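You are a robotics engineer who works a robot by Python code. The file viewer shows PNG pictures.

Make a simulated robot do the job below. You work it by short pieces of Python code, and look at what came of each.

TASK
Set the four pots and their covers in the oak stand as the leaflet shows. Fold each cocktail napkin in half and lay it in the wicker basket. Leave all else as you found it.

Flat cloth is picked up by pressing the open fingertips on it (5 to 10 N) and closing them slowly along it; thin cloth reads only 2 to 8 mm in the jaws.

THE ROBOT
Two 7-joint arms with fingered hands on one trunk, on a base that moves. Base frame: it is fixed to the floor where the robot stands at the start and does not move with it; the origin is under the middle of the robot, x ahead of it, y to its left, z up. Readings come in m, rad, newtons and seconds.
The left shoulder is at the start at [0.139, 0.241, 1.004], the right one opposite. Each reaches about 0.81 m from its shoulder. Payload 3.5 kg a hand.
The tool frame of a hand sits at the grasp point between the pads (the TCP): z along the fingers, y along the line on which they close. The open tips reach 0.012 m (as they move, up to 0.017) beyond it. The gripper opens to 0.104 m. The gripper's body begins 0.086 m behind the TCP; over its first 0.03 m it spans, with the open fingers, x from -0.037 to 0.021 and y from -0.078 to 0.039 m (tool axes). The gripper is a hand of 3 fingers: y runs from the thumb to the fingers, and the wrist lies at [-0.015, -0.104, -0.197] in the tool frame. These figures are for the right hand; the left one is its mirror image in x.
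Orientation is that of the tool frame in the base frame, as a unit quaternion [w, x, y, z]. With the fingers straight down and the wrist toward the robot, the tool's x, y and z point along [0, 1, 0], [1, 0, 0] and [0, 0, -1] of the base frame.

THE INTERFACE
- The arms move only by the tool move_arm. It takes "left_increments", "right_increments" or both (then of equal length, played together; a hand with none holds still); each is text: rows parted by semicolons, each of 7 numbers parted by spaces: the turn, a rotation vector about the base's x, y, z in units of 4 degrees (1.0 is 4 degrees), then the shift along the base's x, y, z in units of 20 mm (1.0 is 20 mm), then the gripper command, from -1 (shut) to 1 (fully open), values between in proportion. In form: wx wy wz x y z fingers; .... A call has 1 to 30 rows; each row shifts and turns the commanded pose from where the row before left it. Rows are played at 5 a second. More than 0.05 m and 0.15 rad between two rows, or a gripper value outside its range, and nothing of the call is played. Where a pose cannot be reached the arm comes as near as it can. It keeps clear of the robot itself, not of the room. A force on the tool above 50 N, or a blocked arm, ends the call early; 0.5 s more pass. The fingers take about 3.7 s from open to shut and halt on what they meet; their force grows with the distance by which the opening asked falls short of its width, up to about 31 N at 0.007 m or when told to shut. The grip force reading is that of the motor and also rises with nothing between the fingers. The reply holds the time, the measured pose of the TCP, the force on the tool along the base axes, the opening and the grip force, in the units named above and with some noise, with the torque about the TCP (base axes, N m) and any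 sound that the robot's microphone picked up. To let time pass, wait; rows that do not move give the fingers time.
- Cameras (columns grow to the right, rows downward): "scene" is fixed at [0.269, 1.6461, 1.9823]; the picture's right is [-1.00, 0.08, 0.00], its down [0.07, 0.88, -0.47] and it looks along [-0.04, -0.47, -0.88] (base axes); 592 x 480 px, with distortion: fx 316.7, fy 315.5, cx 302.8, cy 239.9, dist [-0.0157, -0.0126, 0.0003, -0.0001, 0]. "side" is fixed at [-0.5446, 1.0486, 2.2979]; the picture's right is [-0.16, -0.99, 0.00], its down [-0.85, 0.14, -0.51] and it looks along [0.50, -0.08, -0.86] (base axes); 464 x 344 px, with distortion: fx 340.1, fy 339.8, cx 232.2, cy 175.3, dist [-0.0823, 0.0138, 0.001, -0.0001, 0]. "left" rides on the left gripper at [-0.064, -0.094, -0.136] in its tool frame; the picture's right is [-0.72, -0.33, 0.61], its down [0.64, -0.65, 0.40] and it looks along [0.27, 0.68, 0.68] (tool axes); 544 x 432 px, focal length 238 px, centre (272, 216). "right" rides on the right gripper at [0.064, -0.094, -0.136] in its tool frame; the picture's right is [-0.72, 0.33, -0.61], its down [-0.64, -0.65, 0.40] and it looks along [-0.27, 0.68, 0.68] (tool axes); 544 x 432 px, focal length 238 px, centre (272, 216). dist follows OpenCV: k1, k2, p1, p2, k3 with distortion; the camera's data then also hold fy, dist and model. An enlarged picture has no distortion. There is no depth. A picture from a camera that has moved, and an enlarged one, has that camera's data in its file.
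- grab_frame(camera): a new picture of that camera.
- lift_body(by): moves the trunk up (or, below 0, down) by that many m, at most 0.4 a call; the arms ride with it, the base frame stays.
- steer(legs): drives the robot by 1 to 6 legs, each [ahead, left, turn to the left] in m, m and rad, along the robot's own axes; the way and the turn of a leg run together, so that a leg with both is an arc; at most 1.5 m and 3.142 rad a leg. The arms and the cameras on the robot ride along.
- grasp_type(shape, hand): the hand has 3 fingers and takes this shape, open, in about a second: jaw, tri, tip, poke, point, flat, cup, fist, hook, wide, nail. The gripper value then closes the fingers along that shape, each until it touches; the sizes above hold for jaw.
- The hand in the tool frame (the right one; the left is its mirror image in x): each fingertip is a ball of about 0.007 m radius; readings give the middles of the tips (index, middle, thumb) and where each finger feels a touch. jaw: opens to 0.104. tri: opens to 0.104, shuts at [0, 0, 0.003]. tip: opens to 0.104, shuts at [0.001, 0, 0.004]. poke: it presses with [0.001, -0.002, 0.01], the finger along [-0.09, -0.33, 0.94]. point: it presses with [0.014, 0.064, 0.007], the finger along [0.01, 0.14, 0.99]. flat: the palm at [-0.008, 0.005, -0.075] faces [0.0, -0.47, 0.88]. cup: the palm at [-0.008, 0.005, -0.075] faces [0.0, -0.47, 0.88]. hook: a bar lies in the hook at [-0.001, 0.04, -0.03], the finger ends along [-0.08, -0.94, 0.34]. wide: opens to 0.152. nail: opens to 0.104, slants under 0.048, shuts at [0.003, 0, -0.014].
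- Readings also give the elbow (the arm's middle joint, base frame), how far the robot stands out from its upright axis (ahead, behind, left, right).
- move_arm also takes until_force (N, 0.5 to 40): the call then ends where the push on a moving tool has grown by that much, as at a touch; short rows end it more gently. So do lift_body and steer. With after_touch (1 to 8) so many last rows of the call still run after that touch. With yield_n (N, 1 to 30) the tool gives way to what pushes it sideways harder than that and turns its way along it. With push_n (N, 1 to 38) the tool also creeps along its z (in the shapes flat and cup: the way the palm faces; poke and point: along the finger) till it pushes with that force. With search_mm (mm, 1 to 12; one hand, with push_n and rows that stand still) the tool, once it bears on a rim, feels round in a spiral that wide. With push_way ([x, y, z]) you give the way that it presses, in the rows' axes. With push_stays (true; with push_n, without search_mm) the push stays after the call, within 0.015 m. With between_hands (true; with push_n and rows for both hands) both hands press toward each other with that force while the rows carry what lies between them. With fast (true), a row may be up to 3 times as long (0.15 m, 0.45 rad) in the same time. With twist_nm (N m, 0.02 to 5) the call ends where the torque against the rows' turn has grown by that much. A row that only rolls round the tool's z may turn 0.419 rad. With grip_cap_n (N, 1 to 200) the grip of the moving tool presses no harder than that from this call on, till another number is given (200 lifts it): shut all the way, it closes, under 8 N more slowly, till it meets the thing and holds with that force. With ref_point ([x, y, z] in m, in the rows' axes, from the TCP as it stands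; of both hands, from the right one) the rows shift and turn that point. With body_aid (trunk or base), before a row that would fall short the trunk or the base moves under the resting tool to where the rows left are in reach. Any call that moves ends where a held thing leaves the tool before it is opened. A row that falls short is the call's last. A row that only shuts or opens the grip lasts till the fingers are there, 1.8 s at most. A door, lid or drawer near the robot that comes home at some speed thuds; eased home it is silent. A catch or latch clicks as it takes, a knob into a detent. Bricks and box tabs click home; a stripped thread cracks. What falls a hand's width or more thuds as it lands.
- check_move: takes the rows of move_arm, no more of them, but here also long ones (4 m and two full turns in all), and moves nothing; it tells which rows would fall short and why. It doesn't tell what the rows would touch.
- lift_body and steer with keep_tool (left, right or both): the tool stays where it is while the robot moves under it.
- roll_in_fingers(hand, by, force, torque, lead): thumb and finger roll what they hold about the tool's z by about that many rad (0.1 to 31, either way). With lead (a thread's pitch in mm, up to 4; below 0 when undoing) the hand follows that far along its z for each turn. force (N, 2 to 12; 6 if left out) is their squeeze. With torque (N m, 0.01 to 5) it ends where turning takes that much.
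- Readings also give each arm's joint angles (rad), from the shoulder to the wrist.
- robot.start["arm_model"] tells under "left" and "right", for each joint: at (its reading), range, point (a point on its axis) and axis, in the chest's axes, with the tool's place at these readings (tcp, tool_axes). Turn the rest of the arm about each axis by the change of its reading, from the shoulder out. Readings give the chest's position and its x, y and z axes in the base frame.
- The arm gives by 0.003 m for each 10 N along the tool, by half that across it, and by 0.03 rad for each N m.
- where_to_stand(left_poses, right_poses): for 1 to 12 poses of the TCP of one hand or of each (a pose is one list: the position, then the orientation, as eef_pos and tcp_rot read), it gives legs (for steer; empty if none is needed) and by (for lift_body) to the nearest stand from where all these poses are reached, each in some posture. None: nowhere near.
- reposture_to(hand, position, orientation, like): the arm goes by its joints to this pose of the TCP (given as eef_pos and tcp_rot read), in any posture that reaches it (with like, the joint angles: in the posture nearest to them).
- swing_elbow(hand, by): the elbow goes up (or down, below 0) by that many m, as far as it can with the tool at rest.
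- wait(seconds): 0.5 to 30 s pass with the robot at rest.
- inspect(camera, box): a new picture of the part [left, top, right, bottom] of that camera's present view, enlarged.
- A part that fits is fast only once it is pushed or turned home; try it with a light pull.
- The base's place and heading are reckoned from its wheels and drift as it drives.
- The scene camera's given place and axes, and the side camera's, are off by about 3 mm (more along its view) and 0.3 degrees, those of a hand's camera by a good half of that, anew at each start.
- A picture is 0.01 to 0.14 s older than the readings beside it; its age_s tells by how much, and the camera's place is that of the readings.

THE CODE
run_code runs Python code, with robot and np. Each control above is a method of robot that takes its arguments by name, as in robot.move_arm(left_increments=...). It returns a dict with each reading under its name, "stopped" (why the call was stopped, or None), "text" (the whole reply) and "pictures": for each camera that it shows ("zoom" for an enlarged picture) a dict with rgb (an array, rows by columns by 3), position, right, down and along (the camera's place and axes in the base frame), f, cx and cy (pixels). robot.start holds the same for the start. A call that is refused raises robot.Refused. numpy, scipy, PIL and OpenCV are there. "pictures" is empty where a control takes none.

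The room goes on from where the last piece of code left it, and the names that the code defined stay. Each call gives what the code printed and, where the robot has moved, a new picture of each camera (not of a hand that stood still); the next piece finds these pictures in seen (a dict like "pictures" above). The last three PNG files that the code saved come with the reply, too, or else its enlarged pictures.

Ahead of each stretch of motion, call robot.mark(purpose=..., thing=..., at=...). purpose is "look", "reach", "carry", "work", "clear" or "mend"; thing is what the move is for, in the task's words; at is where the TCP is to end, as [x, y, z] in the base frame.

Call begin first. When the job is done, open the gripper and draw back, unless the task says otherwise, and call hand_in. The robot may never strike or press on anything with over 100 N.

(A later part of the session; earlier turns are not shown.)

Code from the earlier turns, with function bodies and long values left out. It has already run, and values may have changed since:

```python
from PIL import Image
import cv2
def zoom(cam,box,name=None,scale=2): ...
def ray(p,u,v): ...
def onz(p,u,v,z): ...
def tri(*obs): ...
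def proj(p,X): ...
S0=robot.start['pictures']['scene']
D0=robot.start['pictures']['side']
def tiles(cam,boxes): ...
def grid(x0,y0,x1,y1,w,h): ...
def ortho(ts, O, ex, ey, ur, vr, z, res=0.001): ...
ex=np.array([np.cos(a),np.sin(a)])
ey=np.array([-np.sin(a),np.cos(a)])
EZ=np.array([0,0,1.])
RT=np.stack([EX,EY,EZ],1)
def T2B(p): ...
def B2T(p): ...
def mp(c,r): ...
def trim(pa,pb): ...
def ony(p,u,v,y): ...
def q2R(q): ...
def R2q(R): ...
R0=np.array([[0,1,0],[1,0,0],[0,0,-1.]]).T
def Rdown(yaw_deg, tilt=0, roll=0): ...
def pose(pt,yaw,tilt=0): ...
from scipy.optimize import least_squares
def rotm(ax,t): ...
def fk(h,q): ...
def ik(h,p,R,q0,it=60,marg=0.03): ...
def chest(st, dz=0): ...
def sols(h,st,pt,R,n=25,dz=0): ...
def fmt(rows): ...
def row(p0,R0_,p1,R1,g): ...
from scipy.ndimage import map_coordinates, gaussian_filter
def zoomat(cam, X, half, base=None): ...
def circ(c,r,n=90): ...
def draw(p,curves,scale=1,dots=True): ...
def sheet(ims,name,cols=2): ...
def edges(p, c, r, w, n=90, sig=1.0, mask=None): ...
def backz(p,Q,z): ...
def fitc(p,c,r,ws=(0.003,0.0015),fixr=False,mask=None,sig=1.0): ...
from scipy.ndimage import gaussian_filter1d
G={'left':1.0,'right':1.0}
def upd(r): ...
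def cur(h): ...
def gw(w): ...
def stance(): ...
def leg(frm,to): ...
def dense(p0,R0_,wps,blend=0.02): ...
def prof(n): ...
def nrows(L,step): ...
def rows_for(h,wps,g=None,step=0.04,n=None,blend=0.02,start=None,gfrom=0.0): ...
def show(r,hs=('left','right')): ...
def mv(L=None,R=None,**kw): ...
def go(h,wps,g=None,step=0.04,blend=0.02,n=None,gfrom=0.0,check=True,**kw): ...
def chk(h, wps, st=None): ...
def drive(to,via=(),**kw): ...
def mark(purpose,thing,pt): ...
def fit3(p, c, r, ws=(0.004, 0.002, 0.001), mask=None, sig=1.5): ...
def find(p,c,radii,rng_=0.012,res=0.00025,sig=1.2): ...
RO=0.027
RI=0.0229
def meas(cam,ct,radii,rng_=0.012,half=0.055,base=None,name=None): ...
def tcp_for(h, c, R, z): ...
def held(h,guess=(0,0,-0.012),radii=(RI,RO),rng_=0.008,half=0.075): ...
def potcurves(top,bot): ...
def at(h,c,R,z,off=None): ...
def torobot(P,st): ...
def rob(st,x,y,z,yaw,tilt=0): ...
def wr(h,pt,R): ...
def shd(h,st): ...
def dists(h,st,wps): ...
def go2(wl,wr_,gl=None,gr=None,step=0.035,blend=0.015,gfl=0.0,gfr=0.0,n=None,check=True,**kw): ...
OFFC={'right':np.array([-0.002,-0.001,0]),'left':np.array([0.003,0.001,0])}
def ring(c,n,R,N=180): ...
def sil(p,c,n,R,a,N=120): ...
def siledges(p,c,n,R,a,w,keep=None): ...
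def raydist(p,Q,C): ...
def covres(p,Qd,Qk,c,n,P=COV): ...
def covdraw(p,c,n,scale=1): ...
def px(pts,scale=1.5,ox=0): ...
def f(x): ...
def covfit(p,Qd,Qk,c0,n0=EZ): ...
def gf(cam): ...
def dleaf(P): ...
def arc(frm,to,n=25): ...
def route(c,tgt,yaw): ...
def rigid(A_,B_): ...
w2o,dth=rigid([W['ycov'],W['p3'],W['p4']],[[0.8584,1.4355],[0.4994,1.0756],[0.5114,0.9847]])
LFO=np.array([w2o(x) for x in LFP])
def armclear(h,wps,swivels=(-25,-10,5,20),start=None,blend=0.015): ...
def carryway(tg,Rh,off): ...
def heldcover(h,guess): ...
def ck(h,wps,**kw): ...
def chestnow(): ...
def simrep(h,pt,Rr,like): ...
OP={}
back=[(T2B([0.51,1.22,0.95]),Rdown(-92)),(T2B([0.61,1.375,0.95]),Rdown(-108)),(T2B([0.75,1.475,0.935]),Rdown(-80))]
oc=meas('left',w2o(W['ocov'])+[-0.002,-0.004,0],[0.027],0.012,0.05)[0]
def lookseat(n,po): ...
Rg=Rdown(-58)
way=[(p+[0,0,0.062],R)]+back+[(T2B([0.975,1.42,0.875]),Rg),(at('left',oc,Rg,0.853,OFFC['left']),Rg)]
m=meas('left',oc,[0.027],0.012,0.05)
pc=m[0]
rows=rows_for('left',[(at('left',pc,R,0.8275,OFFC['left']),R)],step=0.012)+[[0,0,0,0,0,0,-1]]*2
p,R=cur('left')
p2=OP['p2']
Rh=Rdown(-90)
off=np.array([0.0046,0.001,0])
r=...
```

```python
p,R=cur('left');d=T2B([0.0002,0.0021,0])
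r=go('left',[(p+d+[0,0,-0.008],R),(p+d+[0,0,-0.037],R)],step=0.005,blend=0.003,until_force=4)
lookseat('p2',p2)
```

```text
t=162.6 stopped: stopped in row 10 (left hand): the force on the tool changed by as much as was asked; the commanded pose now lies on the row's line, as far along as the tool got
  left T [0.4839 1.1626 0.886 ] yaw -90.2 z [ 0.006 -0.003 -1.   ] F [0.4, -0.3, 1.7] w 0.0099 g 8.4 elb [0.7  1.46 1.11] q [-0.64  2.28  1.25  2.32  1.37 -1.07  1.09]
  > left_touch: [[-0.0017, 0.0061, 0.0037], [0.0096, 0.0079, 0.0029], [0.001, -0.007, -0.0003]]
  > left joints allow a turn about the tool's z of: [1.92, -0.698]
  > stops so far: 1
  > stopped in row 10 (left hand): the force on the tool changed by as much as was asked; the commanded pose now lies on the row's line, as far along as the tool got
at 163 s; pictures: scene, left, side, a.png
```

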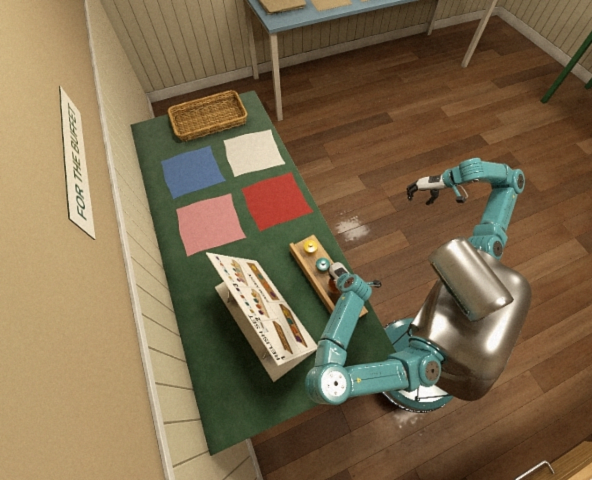

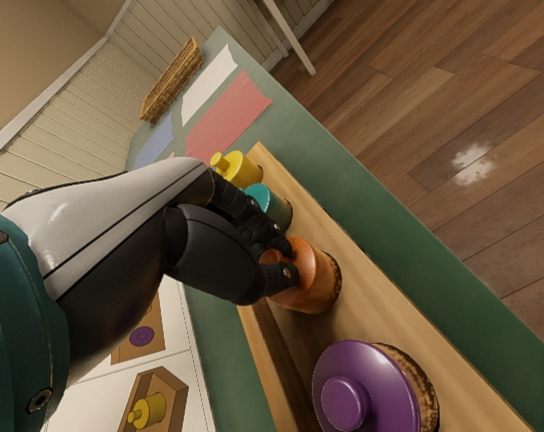

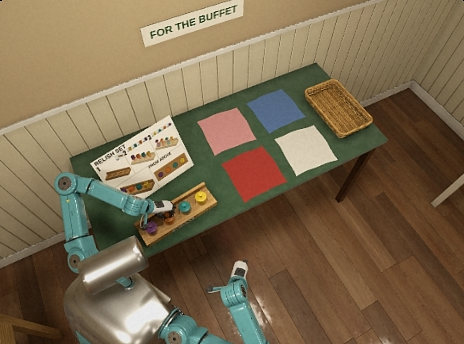

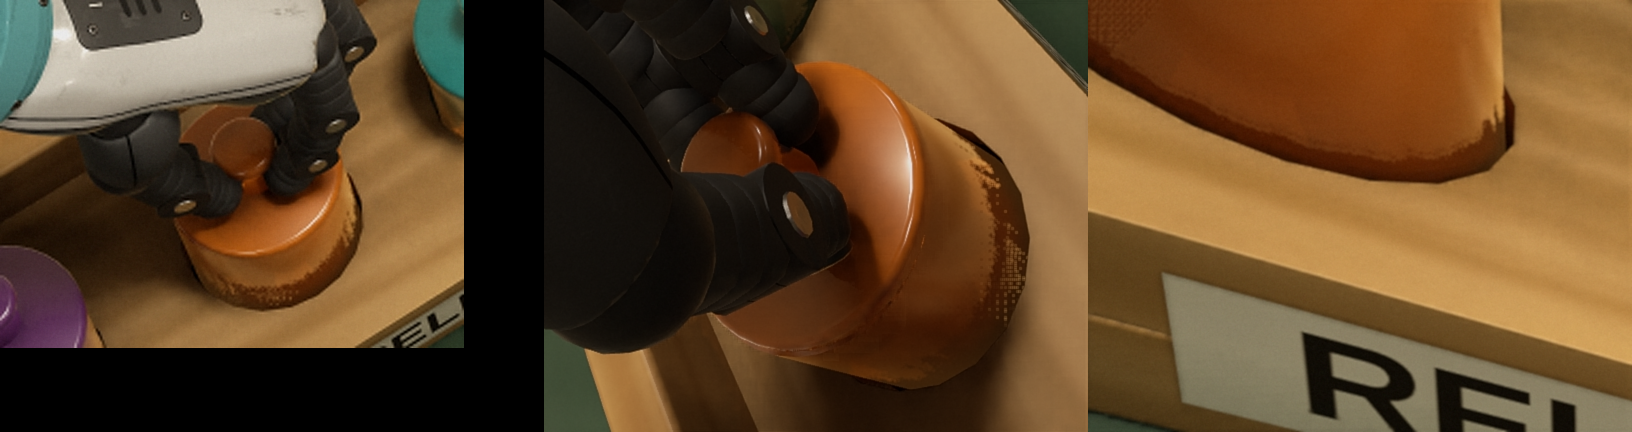

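```python
def tilemap(cam,ur,vr,z,res=0.001):
    base={'scene':S0,'side':D0}[cam]
    P=np.array([T2B([u,v,z]) for u in ur for v in vr]);q=proj(base,P);H,W_=base['rgb'].shape[:2]
    w,h=(100,81) if cam=='scene' else (80,59)
    x0,y0=np.maximum(q.min(0)-4,0);x1,y1=np.minimum(q.max(0)+4,[W_,H]);x1=max(x1,x0+w);y1=max(y1,y0+h)
    ts=tiles(cam,grid(x0,y0,x1,y1,w,h));return ts
TS2=tilemap('scene',(0.4,1.05),(-0.15,0.82),0.802);TD2=tilemap('side',(0.4,1.05),(-0.15,0.82),0.802)
UR,VR=(0.38,1.06),(-0.2,0.85)
A=ortho(TS2,(0,0),ex,ey,UR,VR,0.802,0.001);B=ortho(TD2,(0,0),ex,ey,UR,VR,0.802,0.001)
Image.fromarray(A).save('a.png');Image.fromarray(B).save('b.png')
def corners(img,seed,UR,VR,res=0.001,tol=45):
    r0=int((UR[1]-seed[0])/res);c0=int((VR[1]-seed[1])/res)
    lab=cv2.cvtColor(cv2.GaussianBlur(img,(0,0),1),cv2.COLOR_RGB2LAB).astype(float);ref=lab[r0-5:r0+5,c0-5:c0+5].mean((0,1))
    hsv=lab[...,1]-128
    m_=((lab[...,1]-128>-7)&(lab[...,0]>60)).astype(np.uint8)
    n,L=cv2.connectedComponents(cv2.morphologyEx(m_,cv2.MORPH_OPEN,np.ones((3,3),np.uint8)));mk=L==L[r0,c0]
    rr,cc=np.nonzero(mk);P=np.c_[UR[1]-rr*res,VR[1]-cc*res]
    return np.array([P[np.argmax(P@d)] for d in([1,1],[1,-1],[-1,-1],[-1,1])]),P.mean(0),mk.sum()*res*res
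NAP={}
for n,sd in dict(pink=(0.876,0.655),blue=(0.877,0.335),red=(0.565,0.655),white=(0.566,0.335)).items():
    for nm,im in(('scene',A),('side',B)):
        c,cen,ar=corners(im,sd,UR,VR);print(n,nm,c.round(3).tolist(),cen.round(4),round(ar,4))
        if nm=='scene':NAP[n]=c
```

```text
pink scene [[1.007, 0.777], [0.998, 0.528], [0.746, 0.539], [0.754, 0.789]] [0.8802 0.6558] 0.0636
pink side [[1.004, 0.77], [0.995, 0.521], [0.74, 0.533], [0.75, 0.782]] [0.8762 0.648 ] 0.0642
blue scene [[0.997, 0.467], [1.005, 0.219], [0.756, 0.214], [0.748, 0.46]] [0.8808 0.3372] 0.0622
blue side [[0.993, 0.456], [0.999, 0.208], [0.748, 0.205], [0.741, 0.452]] [0.8748 0.3279] 0.0626
red scene [[0.691, 0.784], [0.695, 0.535], [0.444, 0.531], [0.438, 0.782]] [0.5708 0.6557] 0.0637
red side [[0.687, 0.778], [0.691, 0.529], [0.437, 0.527], [0.434, 0.778]] [0.5658 0.65  ] 0.0641
white scene [[0.701, 0.453], [0.685, 0.207], [0.435, 0.225], [0.451, 0.473]] [0.5713 0.3367] 0.0626
white side [[0.695, 0.445], [0.677, 0.199], [0.427, 0.219], [0.444, 0.467]] [0.564  0.3296] 0.0629
at 163 s; pictures: a.png, b.png
```

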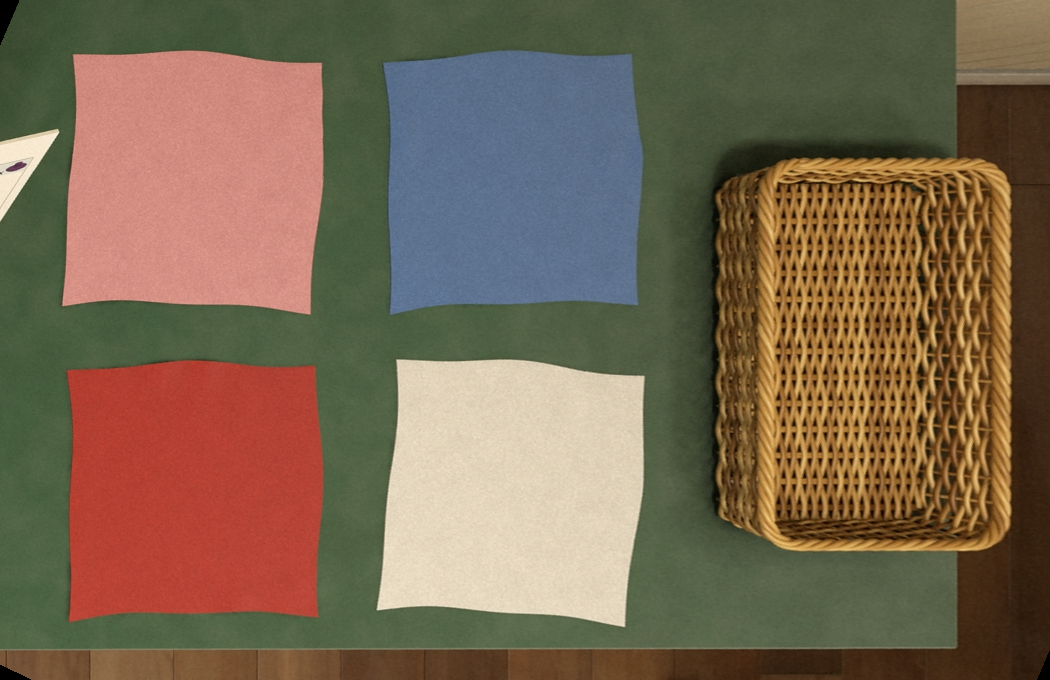

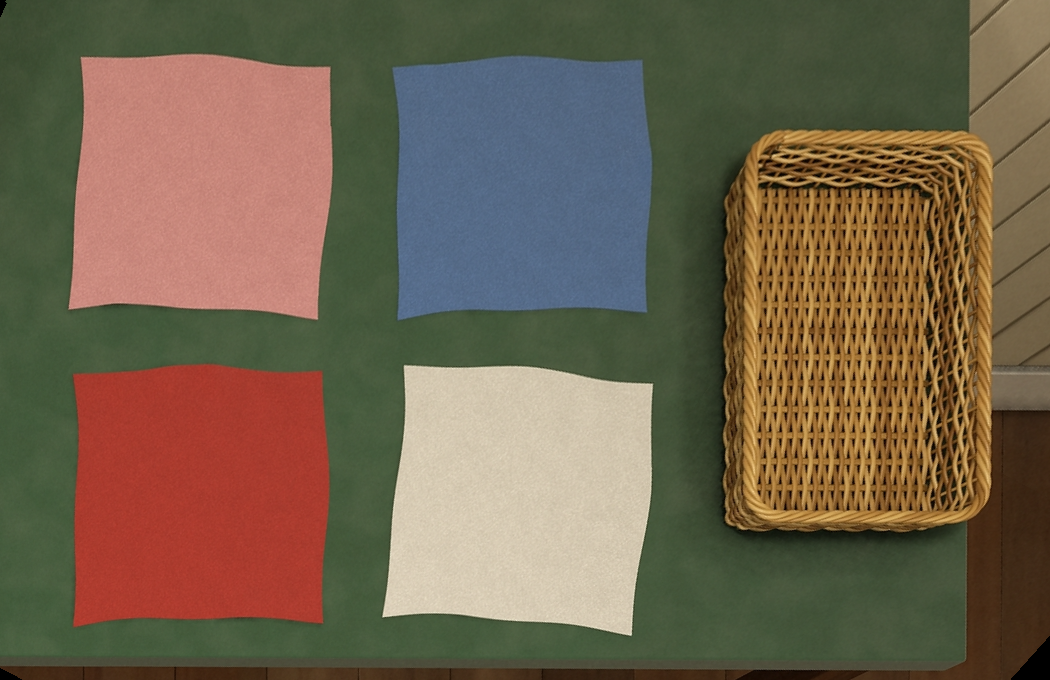

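```python
BASK=np.array([0.709,0.030,0.807])
p,R=cur('left');s=stance();el=rob(s,0.42,0.31,1.02,-25)
mark('clear','orange cover',el[0])
r=mv(L=[[0,0,0,0,0,0,gw(0.034)]])
p,R=cur('left')
print(el[0],armclear('left',[(p+[0,0,0.07],R),(T2B(el[0]),el[1])],swivels=(0,20)))
r=go('left',[(p+[0,0,0.07],R),(T2B(el[0]),el[1])],g=gw(0.075),gfrom=0.25,step=0.035,blend=0.012)
tg=w2o([0.06,0.657,0]);print(tg)
mark('reach','red napkin',w2o([0.57,0.657,0.812]))
s=stance();to=(tg[0],tg[1],dth)
print(min(np.linalg.norm(LFO-rob(x,0.48,0.31,1.01,0)[0],axis=1).min() for x in arc(s,to)))
r=drive(to)
```

```text
t=164.2 stopped: None
  left T [0.484  1.1627 0.8857] yaw -90.2 z [ 0.006 -0.001 -1.   ] F [0.2, -0.3, 0.3] w 0.0326 g 0.0 elb [0.7  1.46 1.11] q [-0.64  2.29  1.25  2.32  1.37 -1.06  1.09]
  > left joints allow a turn about the tool's z of: [1.92, -0.698]
  > stops so far: 1
[0.6141 1.3135 1.02  ] {0: (0.054, 'elbow', [0.48, 1.16, 0.89]), 20: (0.105, 'elbow', [0.48, 1.16, 0.89])}
t=166.8 stopped: None
  left T [0.6151 1.314  1.0203] yaw -88.1 z [ 0.     0.002 -1.   ] F [0.1, -0.6, -0.2] w 0.0748 g 0.0 elb [0.71 1.63 1.05] q [-0.21  1.7   1.4   2.2   1.94 -1.56  0.42]
  > left joints allow a turn about the tool's z of: [2.618, -2.443]
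  > stops so far: 1
[0.0213 0.6986 0.    ]
0.11990294706297948
t=171.7 stopped: None
  left T [0.4293 0.9554 1.0199] yaw -25.1 z [-0.003  0.001 -1.   ] F [0.4, -0.1, 0.2] w 0.0748 g 0.0 elb [0.19 1.18 1.05] q [-0.21  1.7   1.4   2.2   1.94 -1.56  0.42]
  right T [0.4249 0.3465 0.9899] yaw 14.9 z [-0.004  0.004 -1.   ] F [-0.3, 0.2, -0.4] w 0.0476 g 0.0 elb [0.19 0.11 1.04] q [ 2.55  1.47 -1.4   2.34  1.8  -1.57  0.68]
  > stops so far: 1
  > cut short: leg 1
stance [ 0.0078  0.6525 -0.2944] [-0.2029, 0.6202, 0.321] [-0.0855, 0.6551, 1.0069] [0.49, 0.24, 0.6, 0.6]
at 172 s; pictures: scene, right, left, side
```

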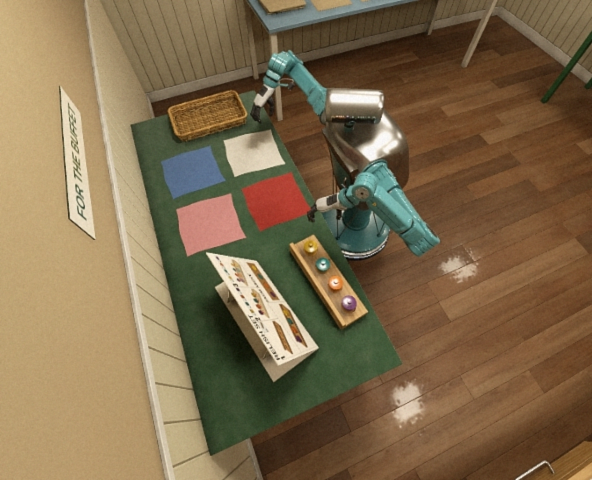

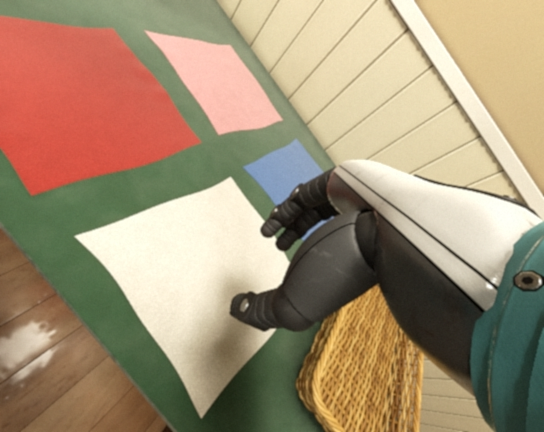

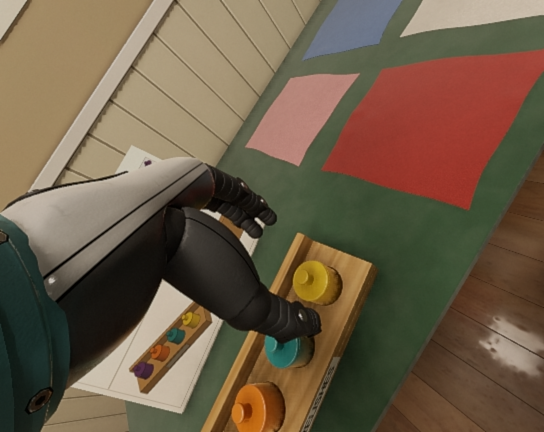

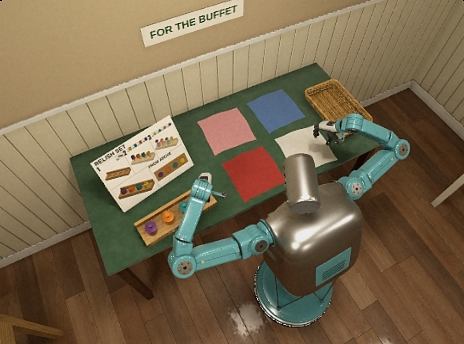

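```python
from scipy.spatial import cKDTree
def napmask(img):
    lab=cv2.cvtColor(cv2.GaussianBlur(img,(0,0),1),cv2.COLOR_RGB2LAB).astype(float)
    return cv2.morphologyEx(((lab[...,1]-128>-7)&(lab[...,0]>60)).astype(np.uint8),cv2.MORPH_OPEN,np.ones((3,3),np.uint8))
mk=napmask(A);n_,Lb=cv2.connectedComponents(mk);EDGE={}
for n,sd in dict(pink=(0.876,0.655),blue=(0.877,0.335),red=(0.565,0.655),white=(0.566,0.335)).items():
    mm=(Lb==Lb[int((UR[1]-sd[0])*1000),int((VR[1]-sd[1])*1000)]).astype(np.uint8)
    ct=max(cv2.findContours(mm,cv2.RETR_EXTERNAL,cv2.CHAIN_APPROX_NONE)[0],key=len)[:,0].astype(float)
    ct=gaussian_filter1d(ct,1.5,axis=0,mode='wrap');EDGE[n]=np.c_[UR[1]-ct[:,1]*.001,VR[1]-ct[:,0]*.001]
ZN=0.802
def xf(x,P,c=np.array([0.65,0.5])):
    return (np.asarray(P)[...,:2]-c)@rotm(EZ,x[2])[:2,:2].T+c+x[:2]
def regist(pics,names,x0,search=0.03,out='a.png'):
    E=np.concatenate([EDGE[n][::8] for n in names]);N=np.concatenate([(lambda t:np.c_[t[:,1],-t[:,0]]/np.linalg.norm(t,axis=1)[:,None])(np.roll(EDGE[n],-4,0)-np.roll(EDGE[n],4,0))[::8] for n in names])
    cen=np.concatenate([np.tile(EDGE[n].mean(0),(len(EDGE[n][::8]),1)) for n in names]);N*=np.sign(((E-cen)*N).sum(1))[:,None]
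    x=np.array(x0,float);labs=[cv2.cvtColor(cv2.GaussianBlur(np.ascontiguousarray(p['rgb']),(0,0),0.6),cv2.COLOR_RGB2LAB).astype(float) for p in pics]
    for w in(search,search/2,0.008,0.005,0.004):
        obs=[];ts=np.linspace(-w,w,41)
        for k,(p,lab) in enumerate(zip(pics,labs)):
            Eo=xf(x,E);No=N@rotm(EZ,x[2])[:2,:2].T
            P=Eo[:,None]+ts[None,:,None]*No[:,None];P3=np.c_[P.reshape(-1,2),np.full(P.size//2,ZN)]@RT.T
            dep=(P3-p['position'])@p['along'];q=proj(p,P3);H,W_=lab.shape[:2]
            ok=((q[:,0]>1)&(q[:,1]>1)&(q[:,0]<W_-2)&(q[:,1]<H-2)&(dep>0.03)).reshape(len(E),-1).all(1)
            v=np.stack([map_coordinates(lab[...,j],[q[:,1],q[:,0]],order=1).reshape(len(E),-1) for j in range(3)],-1)
            dist=np.linalg.norm(P3.reshape(len(E),-1,3)[:,20]-p['position'],axis=1)
            for i in np.nonzero(ok&(dist<0.55))[0]:
                a_,b_=v[i,0],v[i,-1]
                if not(b_[1]<128-6 and a_[1]>128-6 and a_[0]>55 and np.abs(a_[1:]-128).max()+max(0,a_[0]-130)>9):continue
                f=(v[i]-a_)@(b_-a_)/((b_-a_)@(b_-a_));j=np.argmax(f>0.5)
                t=ts[j-1]+(0.5-f[j-1])/(f[j]-f[j-1])*(ts[1]-ts[0]);obs.append((i,k,*(Eo[i]+t*No[i]),*No[i],dist[i]))
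        ob=np.array(obs);I=ob[:,0].astype(int)
        fun=lambda y:((xf(y,E[I])-ob[:,2:4])*ob[:,4:6]).sum(1)*0.25/ob[:,6]
        s=least_squares(fun,x,loss='cauchy',f_scale=max(0.001,w/8));x=s.x
    print('reg',x[:2].round(4),'rot %.2f'%np.degrees(x[2]),'n',len(ob),'med res %.4f'%np.median(np.abs(s.fun)))
    if out: sheet([draw(p,[(np.c_[xf(x,E),np.full(len(E),ZN)]@RT.T,(255,0,255))],1.3) for p in pics],out,len(pics))
    return x
x0=np.r_[w2o([0.65,0.5,0])[:2]-[0.65,0.5],np.radians(dth)];print(x0)
ALL=['red','pink','white','blue']
XR=regist([seen['left'],seen['right']],ALL,x0,0.035)
for k in('left','right'): regist([seen[k]],ALL,XR,0.01,None)
```

```text
[-0.0459  0.0166 -0.0425]
reg [-0.0597  0.0009] rot -1.77 n 242 med res 0.0005
reg [-0.0571 -0.0008] rot -1.92 n 59 med res 0.0002
reg [-0.0608  0.0019] rot -1.40 n 171 med res 0.0002
at 172 s; pictures: a.png
```

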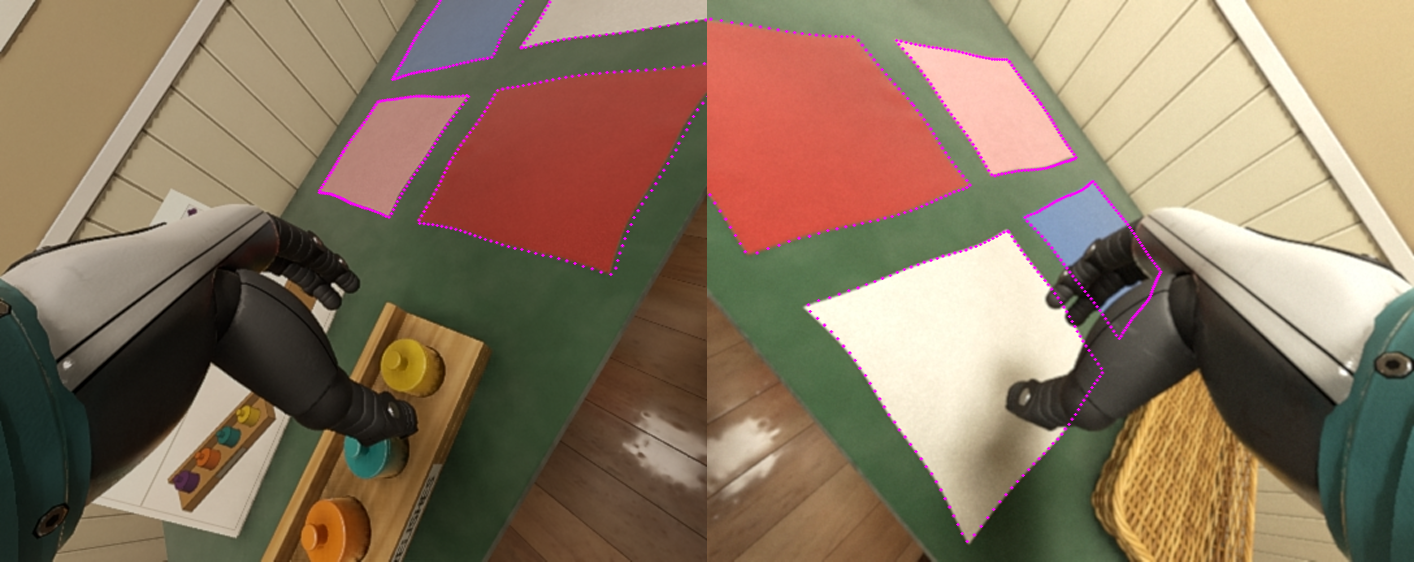

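```python
def w2o(p): return np.r_[xf(XR,np.array(p,float)),np.array(p,float)[2:]]
def o2w(p):
    c=np.array([0.65,0.5]);return np.r_[rotm(EZ,-XR[2])[:2,:2]@(np.array(p)[:2]-c-XR[:2])+c,np.array(p,float)[2:]]
print('true stance',o2w(np.r_[stance()[:2],0]),stance()[2]-np.degrees(XR[2]))
for pt,yaw in [([0.45,0.90,1.0],-15),([0.49,0.82,1.0],-8),([0.515,0.76,0.98],-2)]:
    q1=simrep('left',pt,Rdown(yaw),[2.4,1.1,-1.3,2.2,1.6,-1.5,0.8])
```

```text
true stance [0.0631 0.6336 0.    ] 1.4721238990021692
target q [ 2.42  1.26 -1.28  2.31  1.74 -1.59  0.85] err 0.0
   [0.43  0.956 1.02 ] tilt 1 elb [0.19 1.18 1.05]
   [0.426 0.974 1.012] tilt 3 elb [0.17 1.19 1.04]
   [0.428 0.976 1.002] tilt 8 elb [0.17 1.19 1.02]
   [0.435 0.96  0.995] tilt 11 elb [0.19 1.19 1.  ]
   [0.442 0.934 0.993] tilt 11 elb [0.22 1.18 1.  ]
   [0.447 0.91  0.995] tilt 7 elb [0.24 1.18 1.03]
   [0.45 0.9  1.  ] tilt 1 elb [0.25 1.17 1.07]
target q [ 2.42  0.91 -1.36  2.21  1.59 -1.63  1.19] err 0.0
   [0.43  0.956 1.02 ] tilt 1 elb [0.19 1.18 1.05]
   [0.432 0.982 1.006] tilt 8 elb [0.17 1.19 1.02]
   [0.443 0.975 0.99 ] tilt 17 elb [0.18 1.19 0.98]
   [0.461 0.937 0.983] tilt 23 elb [0.23 1.18 0.96]
   [0.475 0.882 0.987] tilt 22 elb [0.28 1.16 0.98]
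   [0.482 0.834 0.993] tilt 14 elb [0.32 1.14 1.03]
   [0.49 0.82 1.  ] tilt 1 elb [0.33 1.11 1.11]
target q [ 2.39  0.66 -1.44  2.12  1.48 -1.65  1.42] err 0.0
   [0.43  0.956 1.02 ] tilt 1 elb [0.19 1.18 1.05]
   [0.436 0.988 1.   ] tilt 12 elb [0.17 1.19 1.01]
   [0.455 0.975 0.976] tilt 24 elb [0.19 1.19 0.96]
   [0.482 0.919 0.968] tilt 32 elb [0.25 1.17 0.94]
   [0.498 0.841 0.973] tilt 30 elb [0.32 1.14 0.96]
   [0.502 0.777 0.977] tilt 19 elb [0.37 1.1  1.03]
   [0.515 0.76  0.98 ] tilt 1 elb [0.38 1.05 1.12]
at 172 s; pictures: none, as the robot has not moved
```

```python
pt=[0.48,0.84,1.01];q1=simrep('left',pt,Rdown(-10),[2.4,1.0,-1.3,2.2,1.6,-1.5,1.0])
mark('reach','red napkin',[0.517,0.753,0.812])
try:
    r=upd(robot.reposture_to(hand='left',position=[float(x) for x in T2B(pt)],orientation=R2q(Rdown(-10)),like=[float(x) for x in q1]));show(r,['left'])
except robot.Refused as e: print('refused',e)
```

```text
target q [ 2.44  0.98 -1.33  2.22  1.64 -1.63  1.1 ] err 0.0
   [0.43  0.956 1.02 ] tilt 1 elb [0.19 1.18 1.05]
   [0.43  0.981 1.009] tilt 7 elb [0.17 1.19 1.02]
   [0.439 0.976 0.996] tilt 15 elb [0.18 1.19 0.99]
   [0.454 0.943 0.99 ] tilt 21 elb [0.22 1.18 0.97]
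   [0.467 0.895 0.994] tilt 20 elb [0.27 1.17 0.98]
   [0.473 0.854 1.001] tilt 13 elb [0.31 1.15 1.03]
   [0.48 0.84 1.01] tilt 1 elb [0.31 1.12 1.1 ]
t=176.8 stopped: None
  left T [0.4802 0.8392 1.0098] yaw -10.2 z [-0.002 -0.001 -1.   ] F [0.4, -0.1, 0.2] w 0.0748 g 0.1 elb [0.32 1.12 1.09] q [-0.77  2.17  1.89  2.22  1.63 -1.67  1.1 ]
  > stops so far: 1
at 177 s; pictures: scene, left, side
```

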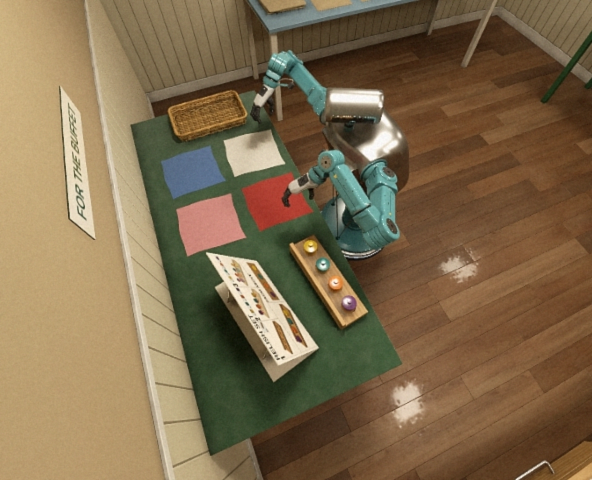

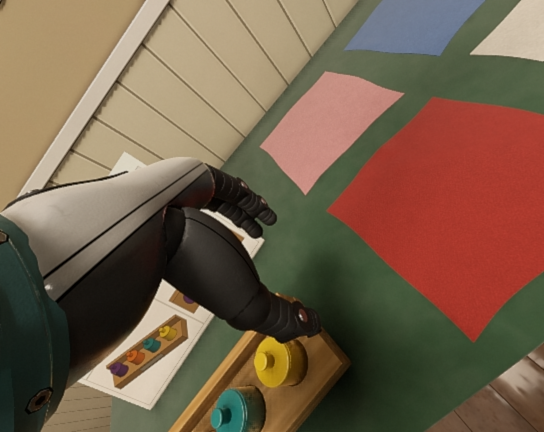

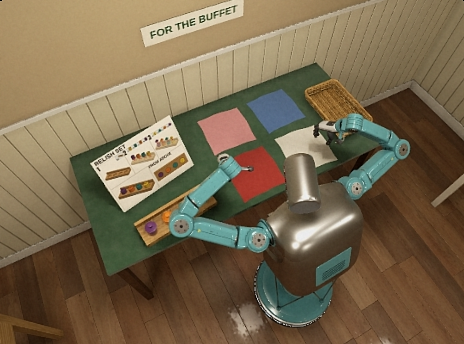

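```python
for pt,yaw in [([0.53,0.745,1.06],-2),([0.52,0.75,1.0],12)]:
    q1=simrep('left',pt,Rdown(yaw),[2.5,0.5,-1.4,2.0,1.5,-1.6,1.3])
    print(chk('left',[(pt,Rdown(yaw))]))
```

```text
target q [ 2.53  0.55 -1.41  1.84  1.59 -1.7   1.27] err 0.0001
code53:8: RuntimeWarning: invalid value encountered in arccos
  pp_,RR,pts,_=fk(h,q0+(q1-q0)*t);print('  ',B2T(c+Rc@pp_).round(3),'tilt %.0f'%np.degrees(np.arccos(-(Rc@RR)[2,2])),'elb',B2T(c+Rc@pts[3]).round(2))
   [0.48  0.839 1.01 ] tilt nan elb [0.32 1.12 1.09]
   [0.485 0.966 1.037] tilt 4 elb [0.22 1.16 1.1 ]
   [0.474 1.042 1.022] tilt 18 elb [0.17 1.19 1.04]
   [0.497 1.022 0.992] tilt 34 elb [0.2  1.18 0.97]
   [0.534 0.92  1.   ] tilt 40 elb [0.29 1.15 0.96]
   [0.537 0.802 1.033] tilt 27 elb [0.37 1.09 1.03]
   [0.53  0.745 1.06 ] tilt nan elb [0.37 1.02 1.16]
left hand would fall short: row 1 (row 1: joint 2 at its end (1 is at the shoulder); short by 0.006 m and 0.0 rad; another posture of the arm reaches the last pose; with body_aid the robot looks for a place from which the rows are in reach)
target q [ 2.49  0.54 -1.5   2.01  1.53 -1.76  1.64] err 0.0
   [0.48  0.839 1.01 ] tilt nan elb [0.32 1.12 1.09]
   [0.483 0.965 1.027] tilt 4 elb [0.22 1.16 1.1 ]
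   [0.471 1.035 1.003] tilt 18 elb [0.17 1.19 1.04]
   [0.492 1.006 0.965] tilt 35 elb [0.21 1.18 0.96]
   [0.522 0.899 0.967] tilt 40 elb [0.3  1.15 0.95]
   [0.521 0.787 0.987] tilt 28 elb [0.38 1.09 1.03]
   [0.52 0.75 1.  ] tilt nan elb [0.38 1.02 1.15]
left hand would fall short: row 1 (row 1: joint 2 at its end (1 is at the shoulder); short by 0.009 m and 0.035 rad; another posture of the arm reaches the last pose; with body_aid the robot looks for a place from which the rows are in reach)
at 177 s; pictures: scene, side
```

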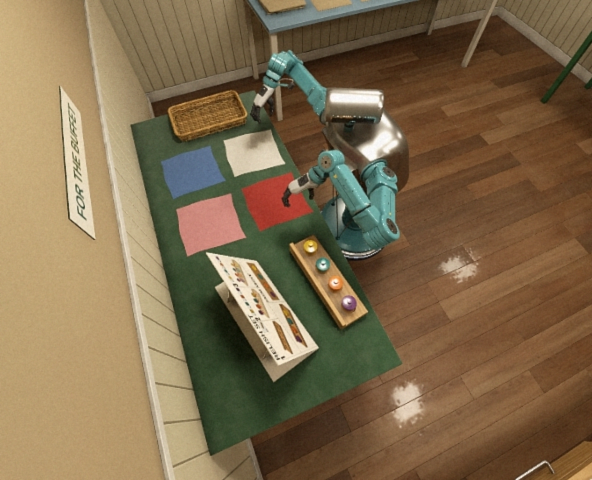

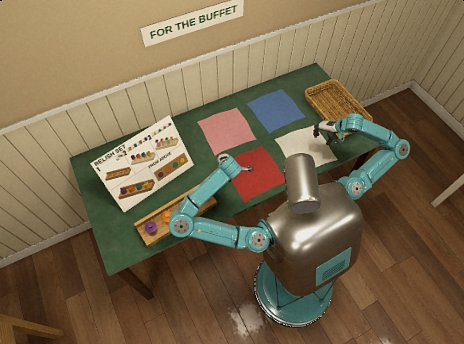

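```python
pt=[0.535,0.738,1.05];q1=simrep('left',pt,Rdown(-2),[2.5,0.5,-1.4,2.0,1.5,-1.6,1.3])
try:
    r=upd(robot.reposture_to(hand='left',position=[float(x) for x in T2B(pt)],orientation=R2q(Rdown(-2)),like=[float(x) for x in q1]));show(r,['left'])
except robot.Refused as e: print('refused',e)
```

```text
target q [ 2.51  0.54 -1.42  1.85  1.57 -1.68  1.28] err 0.0
   [0.48  0.839 1.01 ] tilt nan elb [0.32 1.12 1.09]
   [0.486 0.967 1.036] tilt 4 elb [0.22 1.16 1.1 ]
   [0.476 1.043 1.019] tilt 18 elb [0.17 1.19 1.04]
   [0.5   1.021 0.987] tilt 35 elb [0.21 1.18 0.96]
   [0.538 0.916 0.994] tilt 40 elb [0.3  1.15 0.95]
   [0.541 0.795 1.026] tilt 27 elb [0.37 1.09 1.03]
   [0.535 0.738 1.05 ] tilt nan elb [0.37 1.02 1.16]
t=182.7 stopped: None
  left T [0.5354 0.7381 1.0496] yaw -2.1 z [-0.003  0.001 -1.   ] F [0.5, 0.4, -0.3] w 0.0748 g 0.0 elb [0.38 1.01 1.15] q [ 2.46  0.53 -1.37  1.85  1.54 -1.73  1.28]
  > stops so far: 1
at 183 s; pictures: scene, left, side
```

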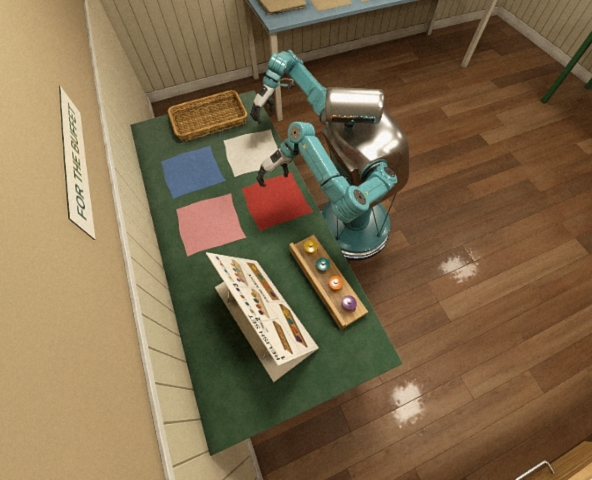

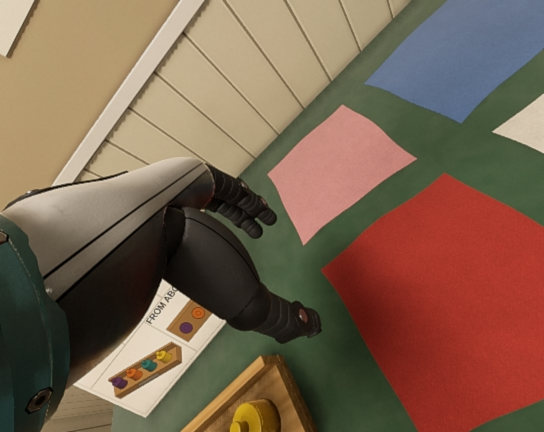

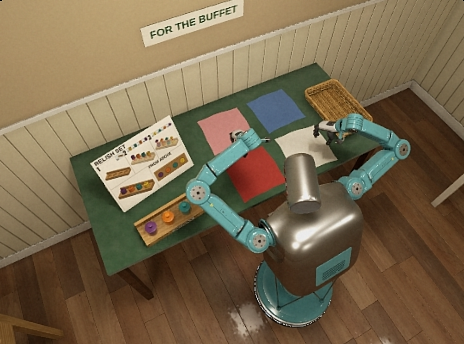

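```python
def pair(c,yaw,tilt=0,d=0.19,toe=0,dy=(0,0)):
    l=rotm(EZ,np.radians(yaw))@np.array([0,1.,0])
    return (np.array(c)+l*d/2,Rdown(yaw-toe+dy[0],tilt)),(np.array(c)-l*d/2,Rdown(yaw+toe+dy[1],tilt))
def rpair(st,x,y,z,yaw,tilt=0,**k): return pair(rob(st,x,y,z,0)[0],st[2]+yaw,tilt,**k)
def chkp(prs,st=None):
    s0=stance();out={}
    for i,h in enumerate(('left','right')):
        p0,R0_=cur(h);rows=[]
        for pr in prs:
            pt,R=pr[i];p=T2B(pt)
            if st is not None:
                D=rotm(EZ,np.radians(s0[2]-st[2]));p=T2B([s0[0],s0[1],0])+D@(p-T2B([st[0],st[1],0]));R=D@R
            rows.append(row(p0,R0_,p,R,G[h]));p0,R0_=p,R
        out[h+'_increments']=fmt(rows)
    t=robot.check_move(**out)['text']
    return ' || '.join(l[:210] for l in t.split('\n') if 'fingertips at' not in l)
s=stance()
for d in(0.19,0.175,0.16):
    print(d,chkp([pair([0.517,0.658,0.95],-2,d=0.2),pair([0.517,0.658,0.9],-2,d=d),pair([0.517,0.658,0.812],-2,d=d)]))
for st in [(0.155,0.27,-35),(0.15,0.25,-42),(0.15,0.30,-45),(0.16,0.20,-25)]:
    pre=[rpair(st,0.51,0,0.97,0),rpair(st,0.53,0.03,0.97,(-90-st[2])/2)]
    F=[pair([0.709,0.05,0.97],-90),pair([0.709,-0.05,0.92],-90),pair([0.709,0.0,0.87],-90,10),pair([0.709,0.045,0.83],-90,20)]
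    Bv=[pair([0.709,0.17,0.97],-90),pair([0.709,0.09,0.92],-90),pair([0.709,0.04,0.87],-90,-10),pair([0.709,0.0,0.83],-90,-20)]
    for nm,w in(('F',F),('B',Bv)):
        print(st,nm,dists('left',st,[x[0] for x in w]),dists('right',st,[x[1] for x in w]),chkp(pre+w,st))
```

```text
0.19 every row is in reach
0.175 every row is in reach
0.16 every row is in reach
(0.155, 0.27, -35) F [0.502, 0.543, 0.485, 0.45] [0.522, 0.486, 0.492, 0.517] right hand would fall short: row 6 (row 6: joint 2, 6 at its end (1 is at the shoulder); short by 0.036 m and 0.105 rad; no clear posture reaches the last pose from here; it does with the base 0.071 m ahead and
(0.155, 0.27, -35) B [0.458, 0.47, 0.505, 0.548] [0.57, 0.522, 0.489, 0.473] right hand would fall short: row 3, 4 (row 3: joint 2, 6 at its end (1 is at the shoulder); short by 0.068 m and 0.14 rad; the last pose is in reach with the trunk moved by 0.05 m; with body_aid the robot looks
(0.15, 0.25, -42) F [0.473, 0.507, 0.454, 0.425] [0.561, 0.525, 0.533, 0.558] right hand would fall short: row 3, 4, 5, 6 (row 3: joint 2, 6 at its end (1 is at the shoulder); short by 0.043 m and 0.087 rad; no clear posture reaches the last pose from here; it does with the base 0.0 m ah
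(0.15, 0.25, -42) B [0.442, 0.444, 0.472, 0.51] [0.609, 0.563, 0.53, 0.512] right hand would fall short: row 3, 4, 5 (row 3: joint 2, 6 at its end (1 is at the shoulder); short by 0.128 m and 0.175 rad; the last pose is in reach with the trunk moved by 0.05 m; with body_aid the robot l
(0.15, 0.3, -45) F [0.485, 0.524, 0.467, 0.433] [0.56, 0.534, 0.534, 0.552] right hand would fall short: row 3, 4, 5, 6 (row 3: joint 2, 6 at its end (1 is at the shoulder); short by 0.033 m and 0.052 rad; no clear posture reaches the last pose from here; it does with the base 0.0 m ah
(0.15, 0.3, -45) B [0.444, 0.453, 0.487, 0.529] [0.598, 0.558, 0.533, 0.524] right hand would fall short: row 3, 4, 5 (row 3: joint 2 at its end (1 is at the shoulder); short by 0.109 m and 0.14 rad; the last pose is in reach with the trunk moved by 0.05 m; with body_aid the robot looks
(0.16, 0.2, -25) F [0.506, 0.541, 0.488, 0.458] [0.503, 0.45, 0.469, 0.506] right hand would fall short: row 6 (row 6: joint 2, 6 at its end (1 is at the shoulder); short by 0.029 m and 0.087 rad; no clear posture reaches the last pose from here; it does with the base 0.071 m ahead and
(0.16, 0.2, -25) B [0.47, 0.476, 0.506, 0.545] [0.568, 0.509, 0.462, 0.432] right hand would fall short: row 3, 4 (row 3: joint 2, 6 at its end (1 is at the shoulder); short by 0.064 m and 0.157 rad; another posture of the arm reaches the last pose; with body_aid the robot looks for a
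at 183 s; pictures: scene, side
```

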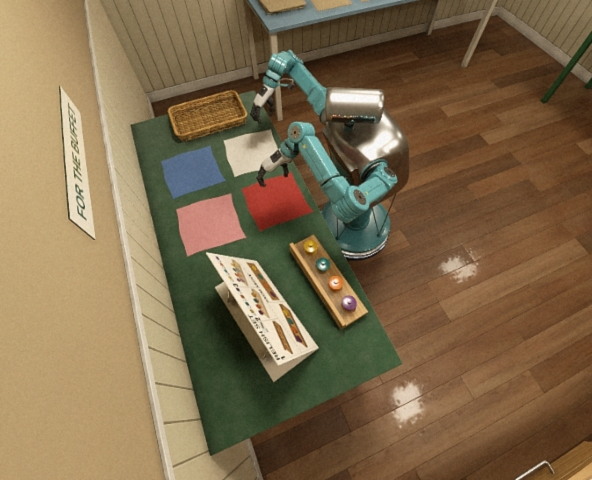

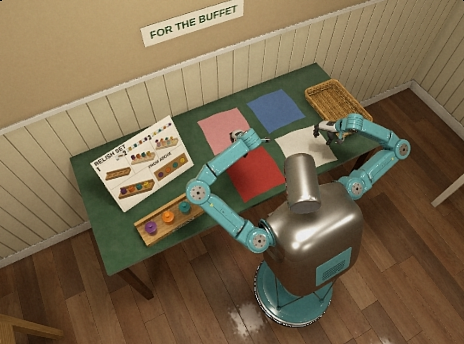

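```python
SW=np.radians(np.arange(-20,121,5))
def margin(h,st,pt,R,dz=0):
    S=np.array([st[0],st[1],0])+rotm(EZ,np.radians(st[2]))@np.array([0.138-0.3*dz,-0.2405 if h=='right' else 0.2405,1.002+dz])
    Wr=wr(h,pt,R);d=Wr-S;L=np.linalg.norm(d);mr=min(0.58-L,L-0.235)*6
    L=min(L,0.582);d/=np.linalg.norm(d);a_=(0.303**2-0.28**2+L*L)/(2*L);b=np.sqrt(max(0,0.303**2-a_**2))
    sg=1 if h=='left' else -1;o=np.cross(EZ,d)*sg;o/=np.linalg.norm(o);up=np.cross(d,np.cross(EZ,d));up/=np.linalg.norm(up)
    E=S+a_*d+b*(np.cos(SW)[:,None]*o+np.sin(SW)[:,None]*up)
    out=rotm(EZ,np.radians(st[2]))@np.array([0,sg,0.]);q2=np.arcsin(np.clip((E-S)@out/0.303,-1,1))
    F=Wr-E;F/=np.linalg.norm(F,axis=1)[:,None];q6=np.arccos(F@(RT.T@R@np.array([0,0.6018,0.7986])))
    return min(mr,np.max(np.minimum(q2+0.40,2.0-q6)))
def layF(uc,dyr,tl=18): return [pair([uc,-0.02,0.97],-90,dy=(0,dyr),d=0.185),pair([uc,-0.05,0.92],-90,dy=(0,dyr),d=0.185),pair([uc,0.045,0.83],-90,tl,dy=(0,dyr),d=0.185),pair([uc,0.05,0.92],-90,tl/2,dy=(0,dyr),d=0.185)]
def layB(uc,dyr,tl=20): return [pair([uc,0.12,0.97],-90,dy=(0,dyr),d=0.185),pair([uc,0.09,0.92],-90,dy=(0,dyr),d=0.185),pair([uc,0.0,0.83],-90,-tl,dy=(0,dyr),d=0.185)]
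for nm,fn in(('F',layF),('B',layB)):
  for dz in(0,0.08):
    for dyr in(0,15):
        w=fn(0.70,dyr);best=[]
        for H in range(-50,-5,5):
            for v in np.arange(0.16,0.46,0.02):
                st=(0.155 if H<-20 else 0.165,v,H)
                ml=min(margin('left',st,*x[0],dz) for x in w);mr=min(margin('right',st,*x[1],dz) for x in w);best.append((round(min(ml,mr),2),round(ml,2),round(mr,2),round(v,2),H))
        print(nm,dz,dyr,[tuple(map(float,b)) for b in sorted(best)[::-1][:3]])
```

```text
F 0 0 [(0.02, 0.03, 0.02, 0.24, -20.0), (0.01, 0.03, 0.01, 0.2, -15.0), (0.01, 0.03, 0.01, 0.16, -10.0)]
F 0 15 [(0.05, 0.08, 0.05, 0.32, -35.0), (0.04, 0.1, 0.04, 0.28, -30.0), (0.04, 0.1, 0.04, 0.22, -20.0)]
F 0.08 0 [(-0.02, 0.03, -0.02, 0.22, -20.0), (-0.03, 0.03, -0.03, 0.18, -15.0), (-0.03, -0.03, -0.01, 0.26, -25.0)]
F 0.08 15 [(0.03, 0.05, 0.03, 0.34, -40.0), (0.03, 0.03, 0.04, 0.28, -30.0), (0.03, 0.03, 0.04, 0.22, -20.0)]
B 0 0 [(0.0, 0.0, 0.03, 0.2, -15.0), (0.0, 0.0, 0.0, 0.16, -10.0), (-0.01, 0.07, -0.01, 0.22, -20.0)]
B 0 15 [(0.07, 0.07, 0.07, 0.22, -20.0), (0.04, 0.08, 0.04, 0.18, -15.0), (0.02, 0.07, 0.02, 0.28, -30.0)]
B 0.08 0 [(-0.05, -0.05, -0.01, 0.18, -15.0), (-0.06, 0.02, -0.06, 0.2, -20.0), (-0.06, -0.04, -0.06, 0.24, -25.0)]
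B 0.08 15 [(0.01, 0.02, 0.01, 0.2, -20.0), (-0.02, 0.02, -0.02, 0.16, -15.0), (-0.04, 0.01, -0.04, 0.26, -30.0)]
at 183 s; pictures: none, as the robot has not moved
```

```python
def Rh_(yaw,tilt=0,lean=0):
    # lean>0: wrist leans to the hand's right (for yaw -90: toward the robot's side of the table)
    return RT@rotm(EZ,np.radians(yaw))@rotm(np.array([1.,0,0]),np.radians(lean))@rotm(np.array([0,1.,0]),np.radians(-tilt))@R0
def pair(c,yaw,tilt=0,d=0.18,dy=(0,0),lean=(0,0)):
    l=rotm(EZ,np.radians(yaw))@np.array([0,1.,0])
    return (np.array(c)+l*d/2,Rh_(yaw+dy[0],tilt,lean[0])),(np.array(c)-l*d/2,Rh_(yaw+dy[1],tilt,lean[1]))
print(wr('left',[0,0,0],Rh_(-90,0,15)))
def layF(uc,yaw,tl=18,**k): return [pair([uc,-0.02,0.97],yaw,**k),pair([uc,-0.05,0.92],yaw,**k),pair([uc,0.045,0.83],yaw,tl,**k),pair([uc,0.05,0.92],yaw,tl/2,**k)]
def layB(uc,yaw,tl=20,**k): return [pair([uc,0.12,0.97],yaw,**k),pair([uc,0.09,0.92],yaw,**k),pair([uc,0.0,0.83],yaw,-tl,**k)]
for nm,fn in(('F',layF),('B',layB)):
  for lean in((0,0),(12,12),(20,20)):
    for dy in((0,0),(10,15)):
        w=fn(0.70,-88,dy=dy,lean=lean,d=0.18);best=[]
        for H in range(-60,-5,5):
            for v in np.arange(0.16,0.52,0.02):
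                st=(0.15 if H<-20 else 0.16,v,H)
                ml=min(margin('left',st,*x[0]) for x in w);mr=min(margin('right',st,*x[1]) for x in w);best.append((round(min(ml,mr),2),round(ml,2),round(mr,2),round(v,2),H))
        print(nm,lean,dy,[tuple(map(float,b)) for b in sorted(best)[::-1][:3]])
```

```text
[-0.0366  0.1045  0.1945]
F (0, 0) (0, 0) [(0.03, 0.05, 0.03, 0.24, -20.0), (0.02, 0.05, 0.02, 0.2, -15.0), (0.02, 0.05, 0.02, 0.16, -10.0)]
F (0, 0) (10, 15) [(0.11, 0.13, 0.11, 0.24, -20.0), (0.09, 0.12, 0.09, 0.3, -30.0), (0.09, 0.09, 0.11, 0.34, -35.0)]
F (12, 12) (0, 0) [(0.1, 0.14, 0.1, 0.26, -20.0), (0.1, 0.13, 0.1, 0.32, -30.0), (0.1, 0.1, 0.1, 0.2, -10.0)]
F (12, 12) (10, 15) [(0.18, 0.22, 0.18, 0.34, -35.0), (0.18, 0.19, 0.18, 0.26, -20.0), (0.17, 0.21, 0.17, 0.4, -45.0)]
F (20, 20) (0, 0) [(0.16, 0.17, 0.16, 0.28, -20.0), (0.14, 0.2, 0.14, 0.24, -15.0), (0.14, 0.18, 0.14, 0.3, -25.0)]
F (20, 20) (10, 15) [(0.24, 0.24, 0.24, 0.38, -40.0), (0.23, 0.25, 0.23, 0.32, -30.0), (0.22, 0.28, 0.22, 0.4, -45.0)]
B (0, 0) (0, 0) [(0.01, 0.01, 0.04, 0.2, -15.0), (0.01, 0.01, 0.02, 0.16, -10.0), (-0.0, 0.08, -0.0, 0.22, -20.0)]
B (0, 0) (10, 15) [(0.08, 0.11, 0.08, 0.22, -20.0), (0.06, 0.12, 0.06, 0.18, -15.0), (0.05, 0.05, 0.08, 0.26, -25.0)]
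B (12, 12) (0, 0) [(0.13, 0.15, 0.13, 0.18, -10.0), (0.13, 0.13, 0.15, 0.22, -15.0), (0.12, 0.19, 0.12, 0.24, -20.0)]
B (12, 12) (10, 15) [(0.19, 0.21, 0.19, 0.2, -15.0), (0.19, 0.19, 0.22, 0.24, -20.0), (0.17, 0.2, 0.17, 0.26, -25.0)]
B (20, 20) (0, 0) [(0.21, 0.23, 0.21, 0.26, -20.0), (0.19, 0.2, 0.19, 0.32, -30.0), (0.18, 0.25, 0.18, 0.22, -15.0)]
B (20, 20) (10, 15) [(0.26, 0.28, 0.26, 0.24, -20.0), (0.25, 0.26, 0.25, 0.3, -30.0), (0.23, 0.3, 0.23, 0.26, -25.0)]
at 183 s; pictures: none, as the robot has not moved
```

```python
kw=dict(dy=(4,10),lean=(15,15),d=0.18)
for st in [(0.155,0.26,-20),(0.14,0.28,-18),(0.14,0.24,-23),(0.15,0.32,-30)]:
    pre=[rpair(st,0.51,0,0.97,0),rpair(st,0.54,-0.03,0.97,-35,dy=(2,5),lean=(7,7))]
    print(st,'F',chkp(pre+layF(0.70,-89,**kw),st));print(st,'B',chkp(pre+layB(0.70,-89,**kw),st))
def pinchpts(n,d=0.18):
    E=EDGE[n];c=NAP[n];cen=E.mean(0)
    l=(c[0]+c[3]-c[1]-c[2]);l/=np.linalg.norm(l);f=np.array([l[1],-l[0]]);a_=(E-cen)@f;b=(E-cen)@l
    mid=lambda y:(np.median(a_[(abs(b-y)<0.025)&(a_>0.1)])+np.median(a_[(abs(b-y)<0.025)&(a_<-0.1)]))/2
    ym=(np.median(b[(abs(a_)<0.02)&(b>0.1)])+np.median(b[(abs(a_)<0.02)&(b<-0.1)]))/2
    L=cen+l*(ym+d/2)+f*mid(d/2);R_=cen+l*(ym-d/2)+f*mid(-d/2)
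    L=w2o(np.r_[L,ZN]);R_=w2o(np.r_[R_,ZN]);dd=L-R_
    return (L+R_)/2,np.degrees(np.arctan2(-dd[0],dd[1]))
for n in ALL: print(n,pinchpts(n))
```

```text
(0.155, 0.26, -20) F every row is in reach
(0.155, 0.26, -20) B every row is in reach
(0.14, 0.28, -18) F every row is in reach
(0.14, 0.28, -18) B left hand would fall short: row 5 (row 5: joint 2 at its end (1 is at the shoulder); short by 0.006 m and 0.017 rad; the last pose is in reach with the trunk moved by -0.05 m; with body_aid the robot looks for 
(0.14, 0.24, -23) F every row is in reach
(0.14, 0.24, -23) B every row is in reach
(0.15, 0.32, -30) F every row is in reach
(0.15, 0.32, -30) B every row is in reach
red (array([0.5145, 0.6573, 0.802 ]), np.float64(-1.2530689589311064))
pink (array([0.8235, 0.6481, 0.802 ]), np.float64(-4.219494648896116))
white (array([0.5049, 0.3385, 0.802 ]), np.float64(-6.135407802503472))
blue (array([0.8143, 0.3293, 0.802 ]), np.float64(-0.3599377003730795))
at 183 s; pictures: scene, side
```

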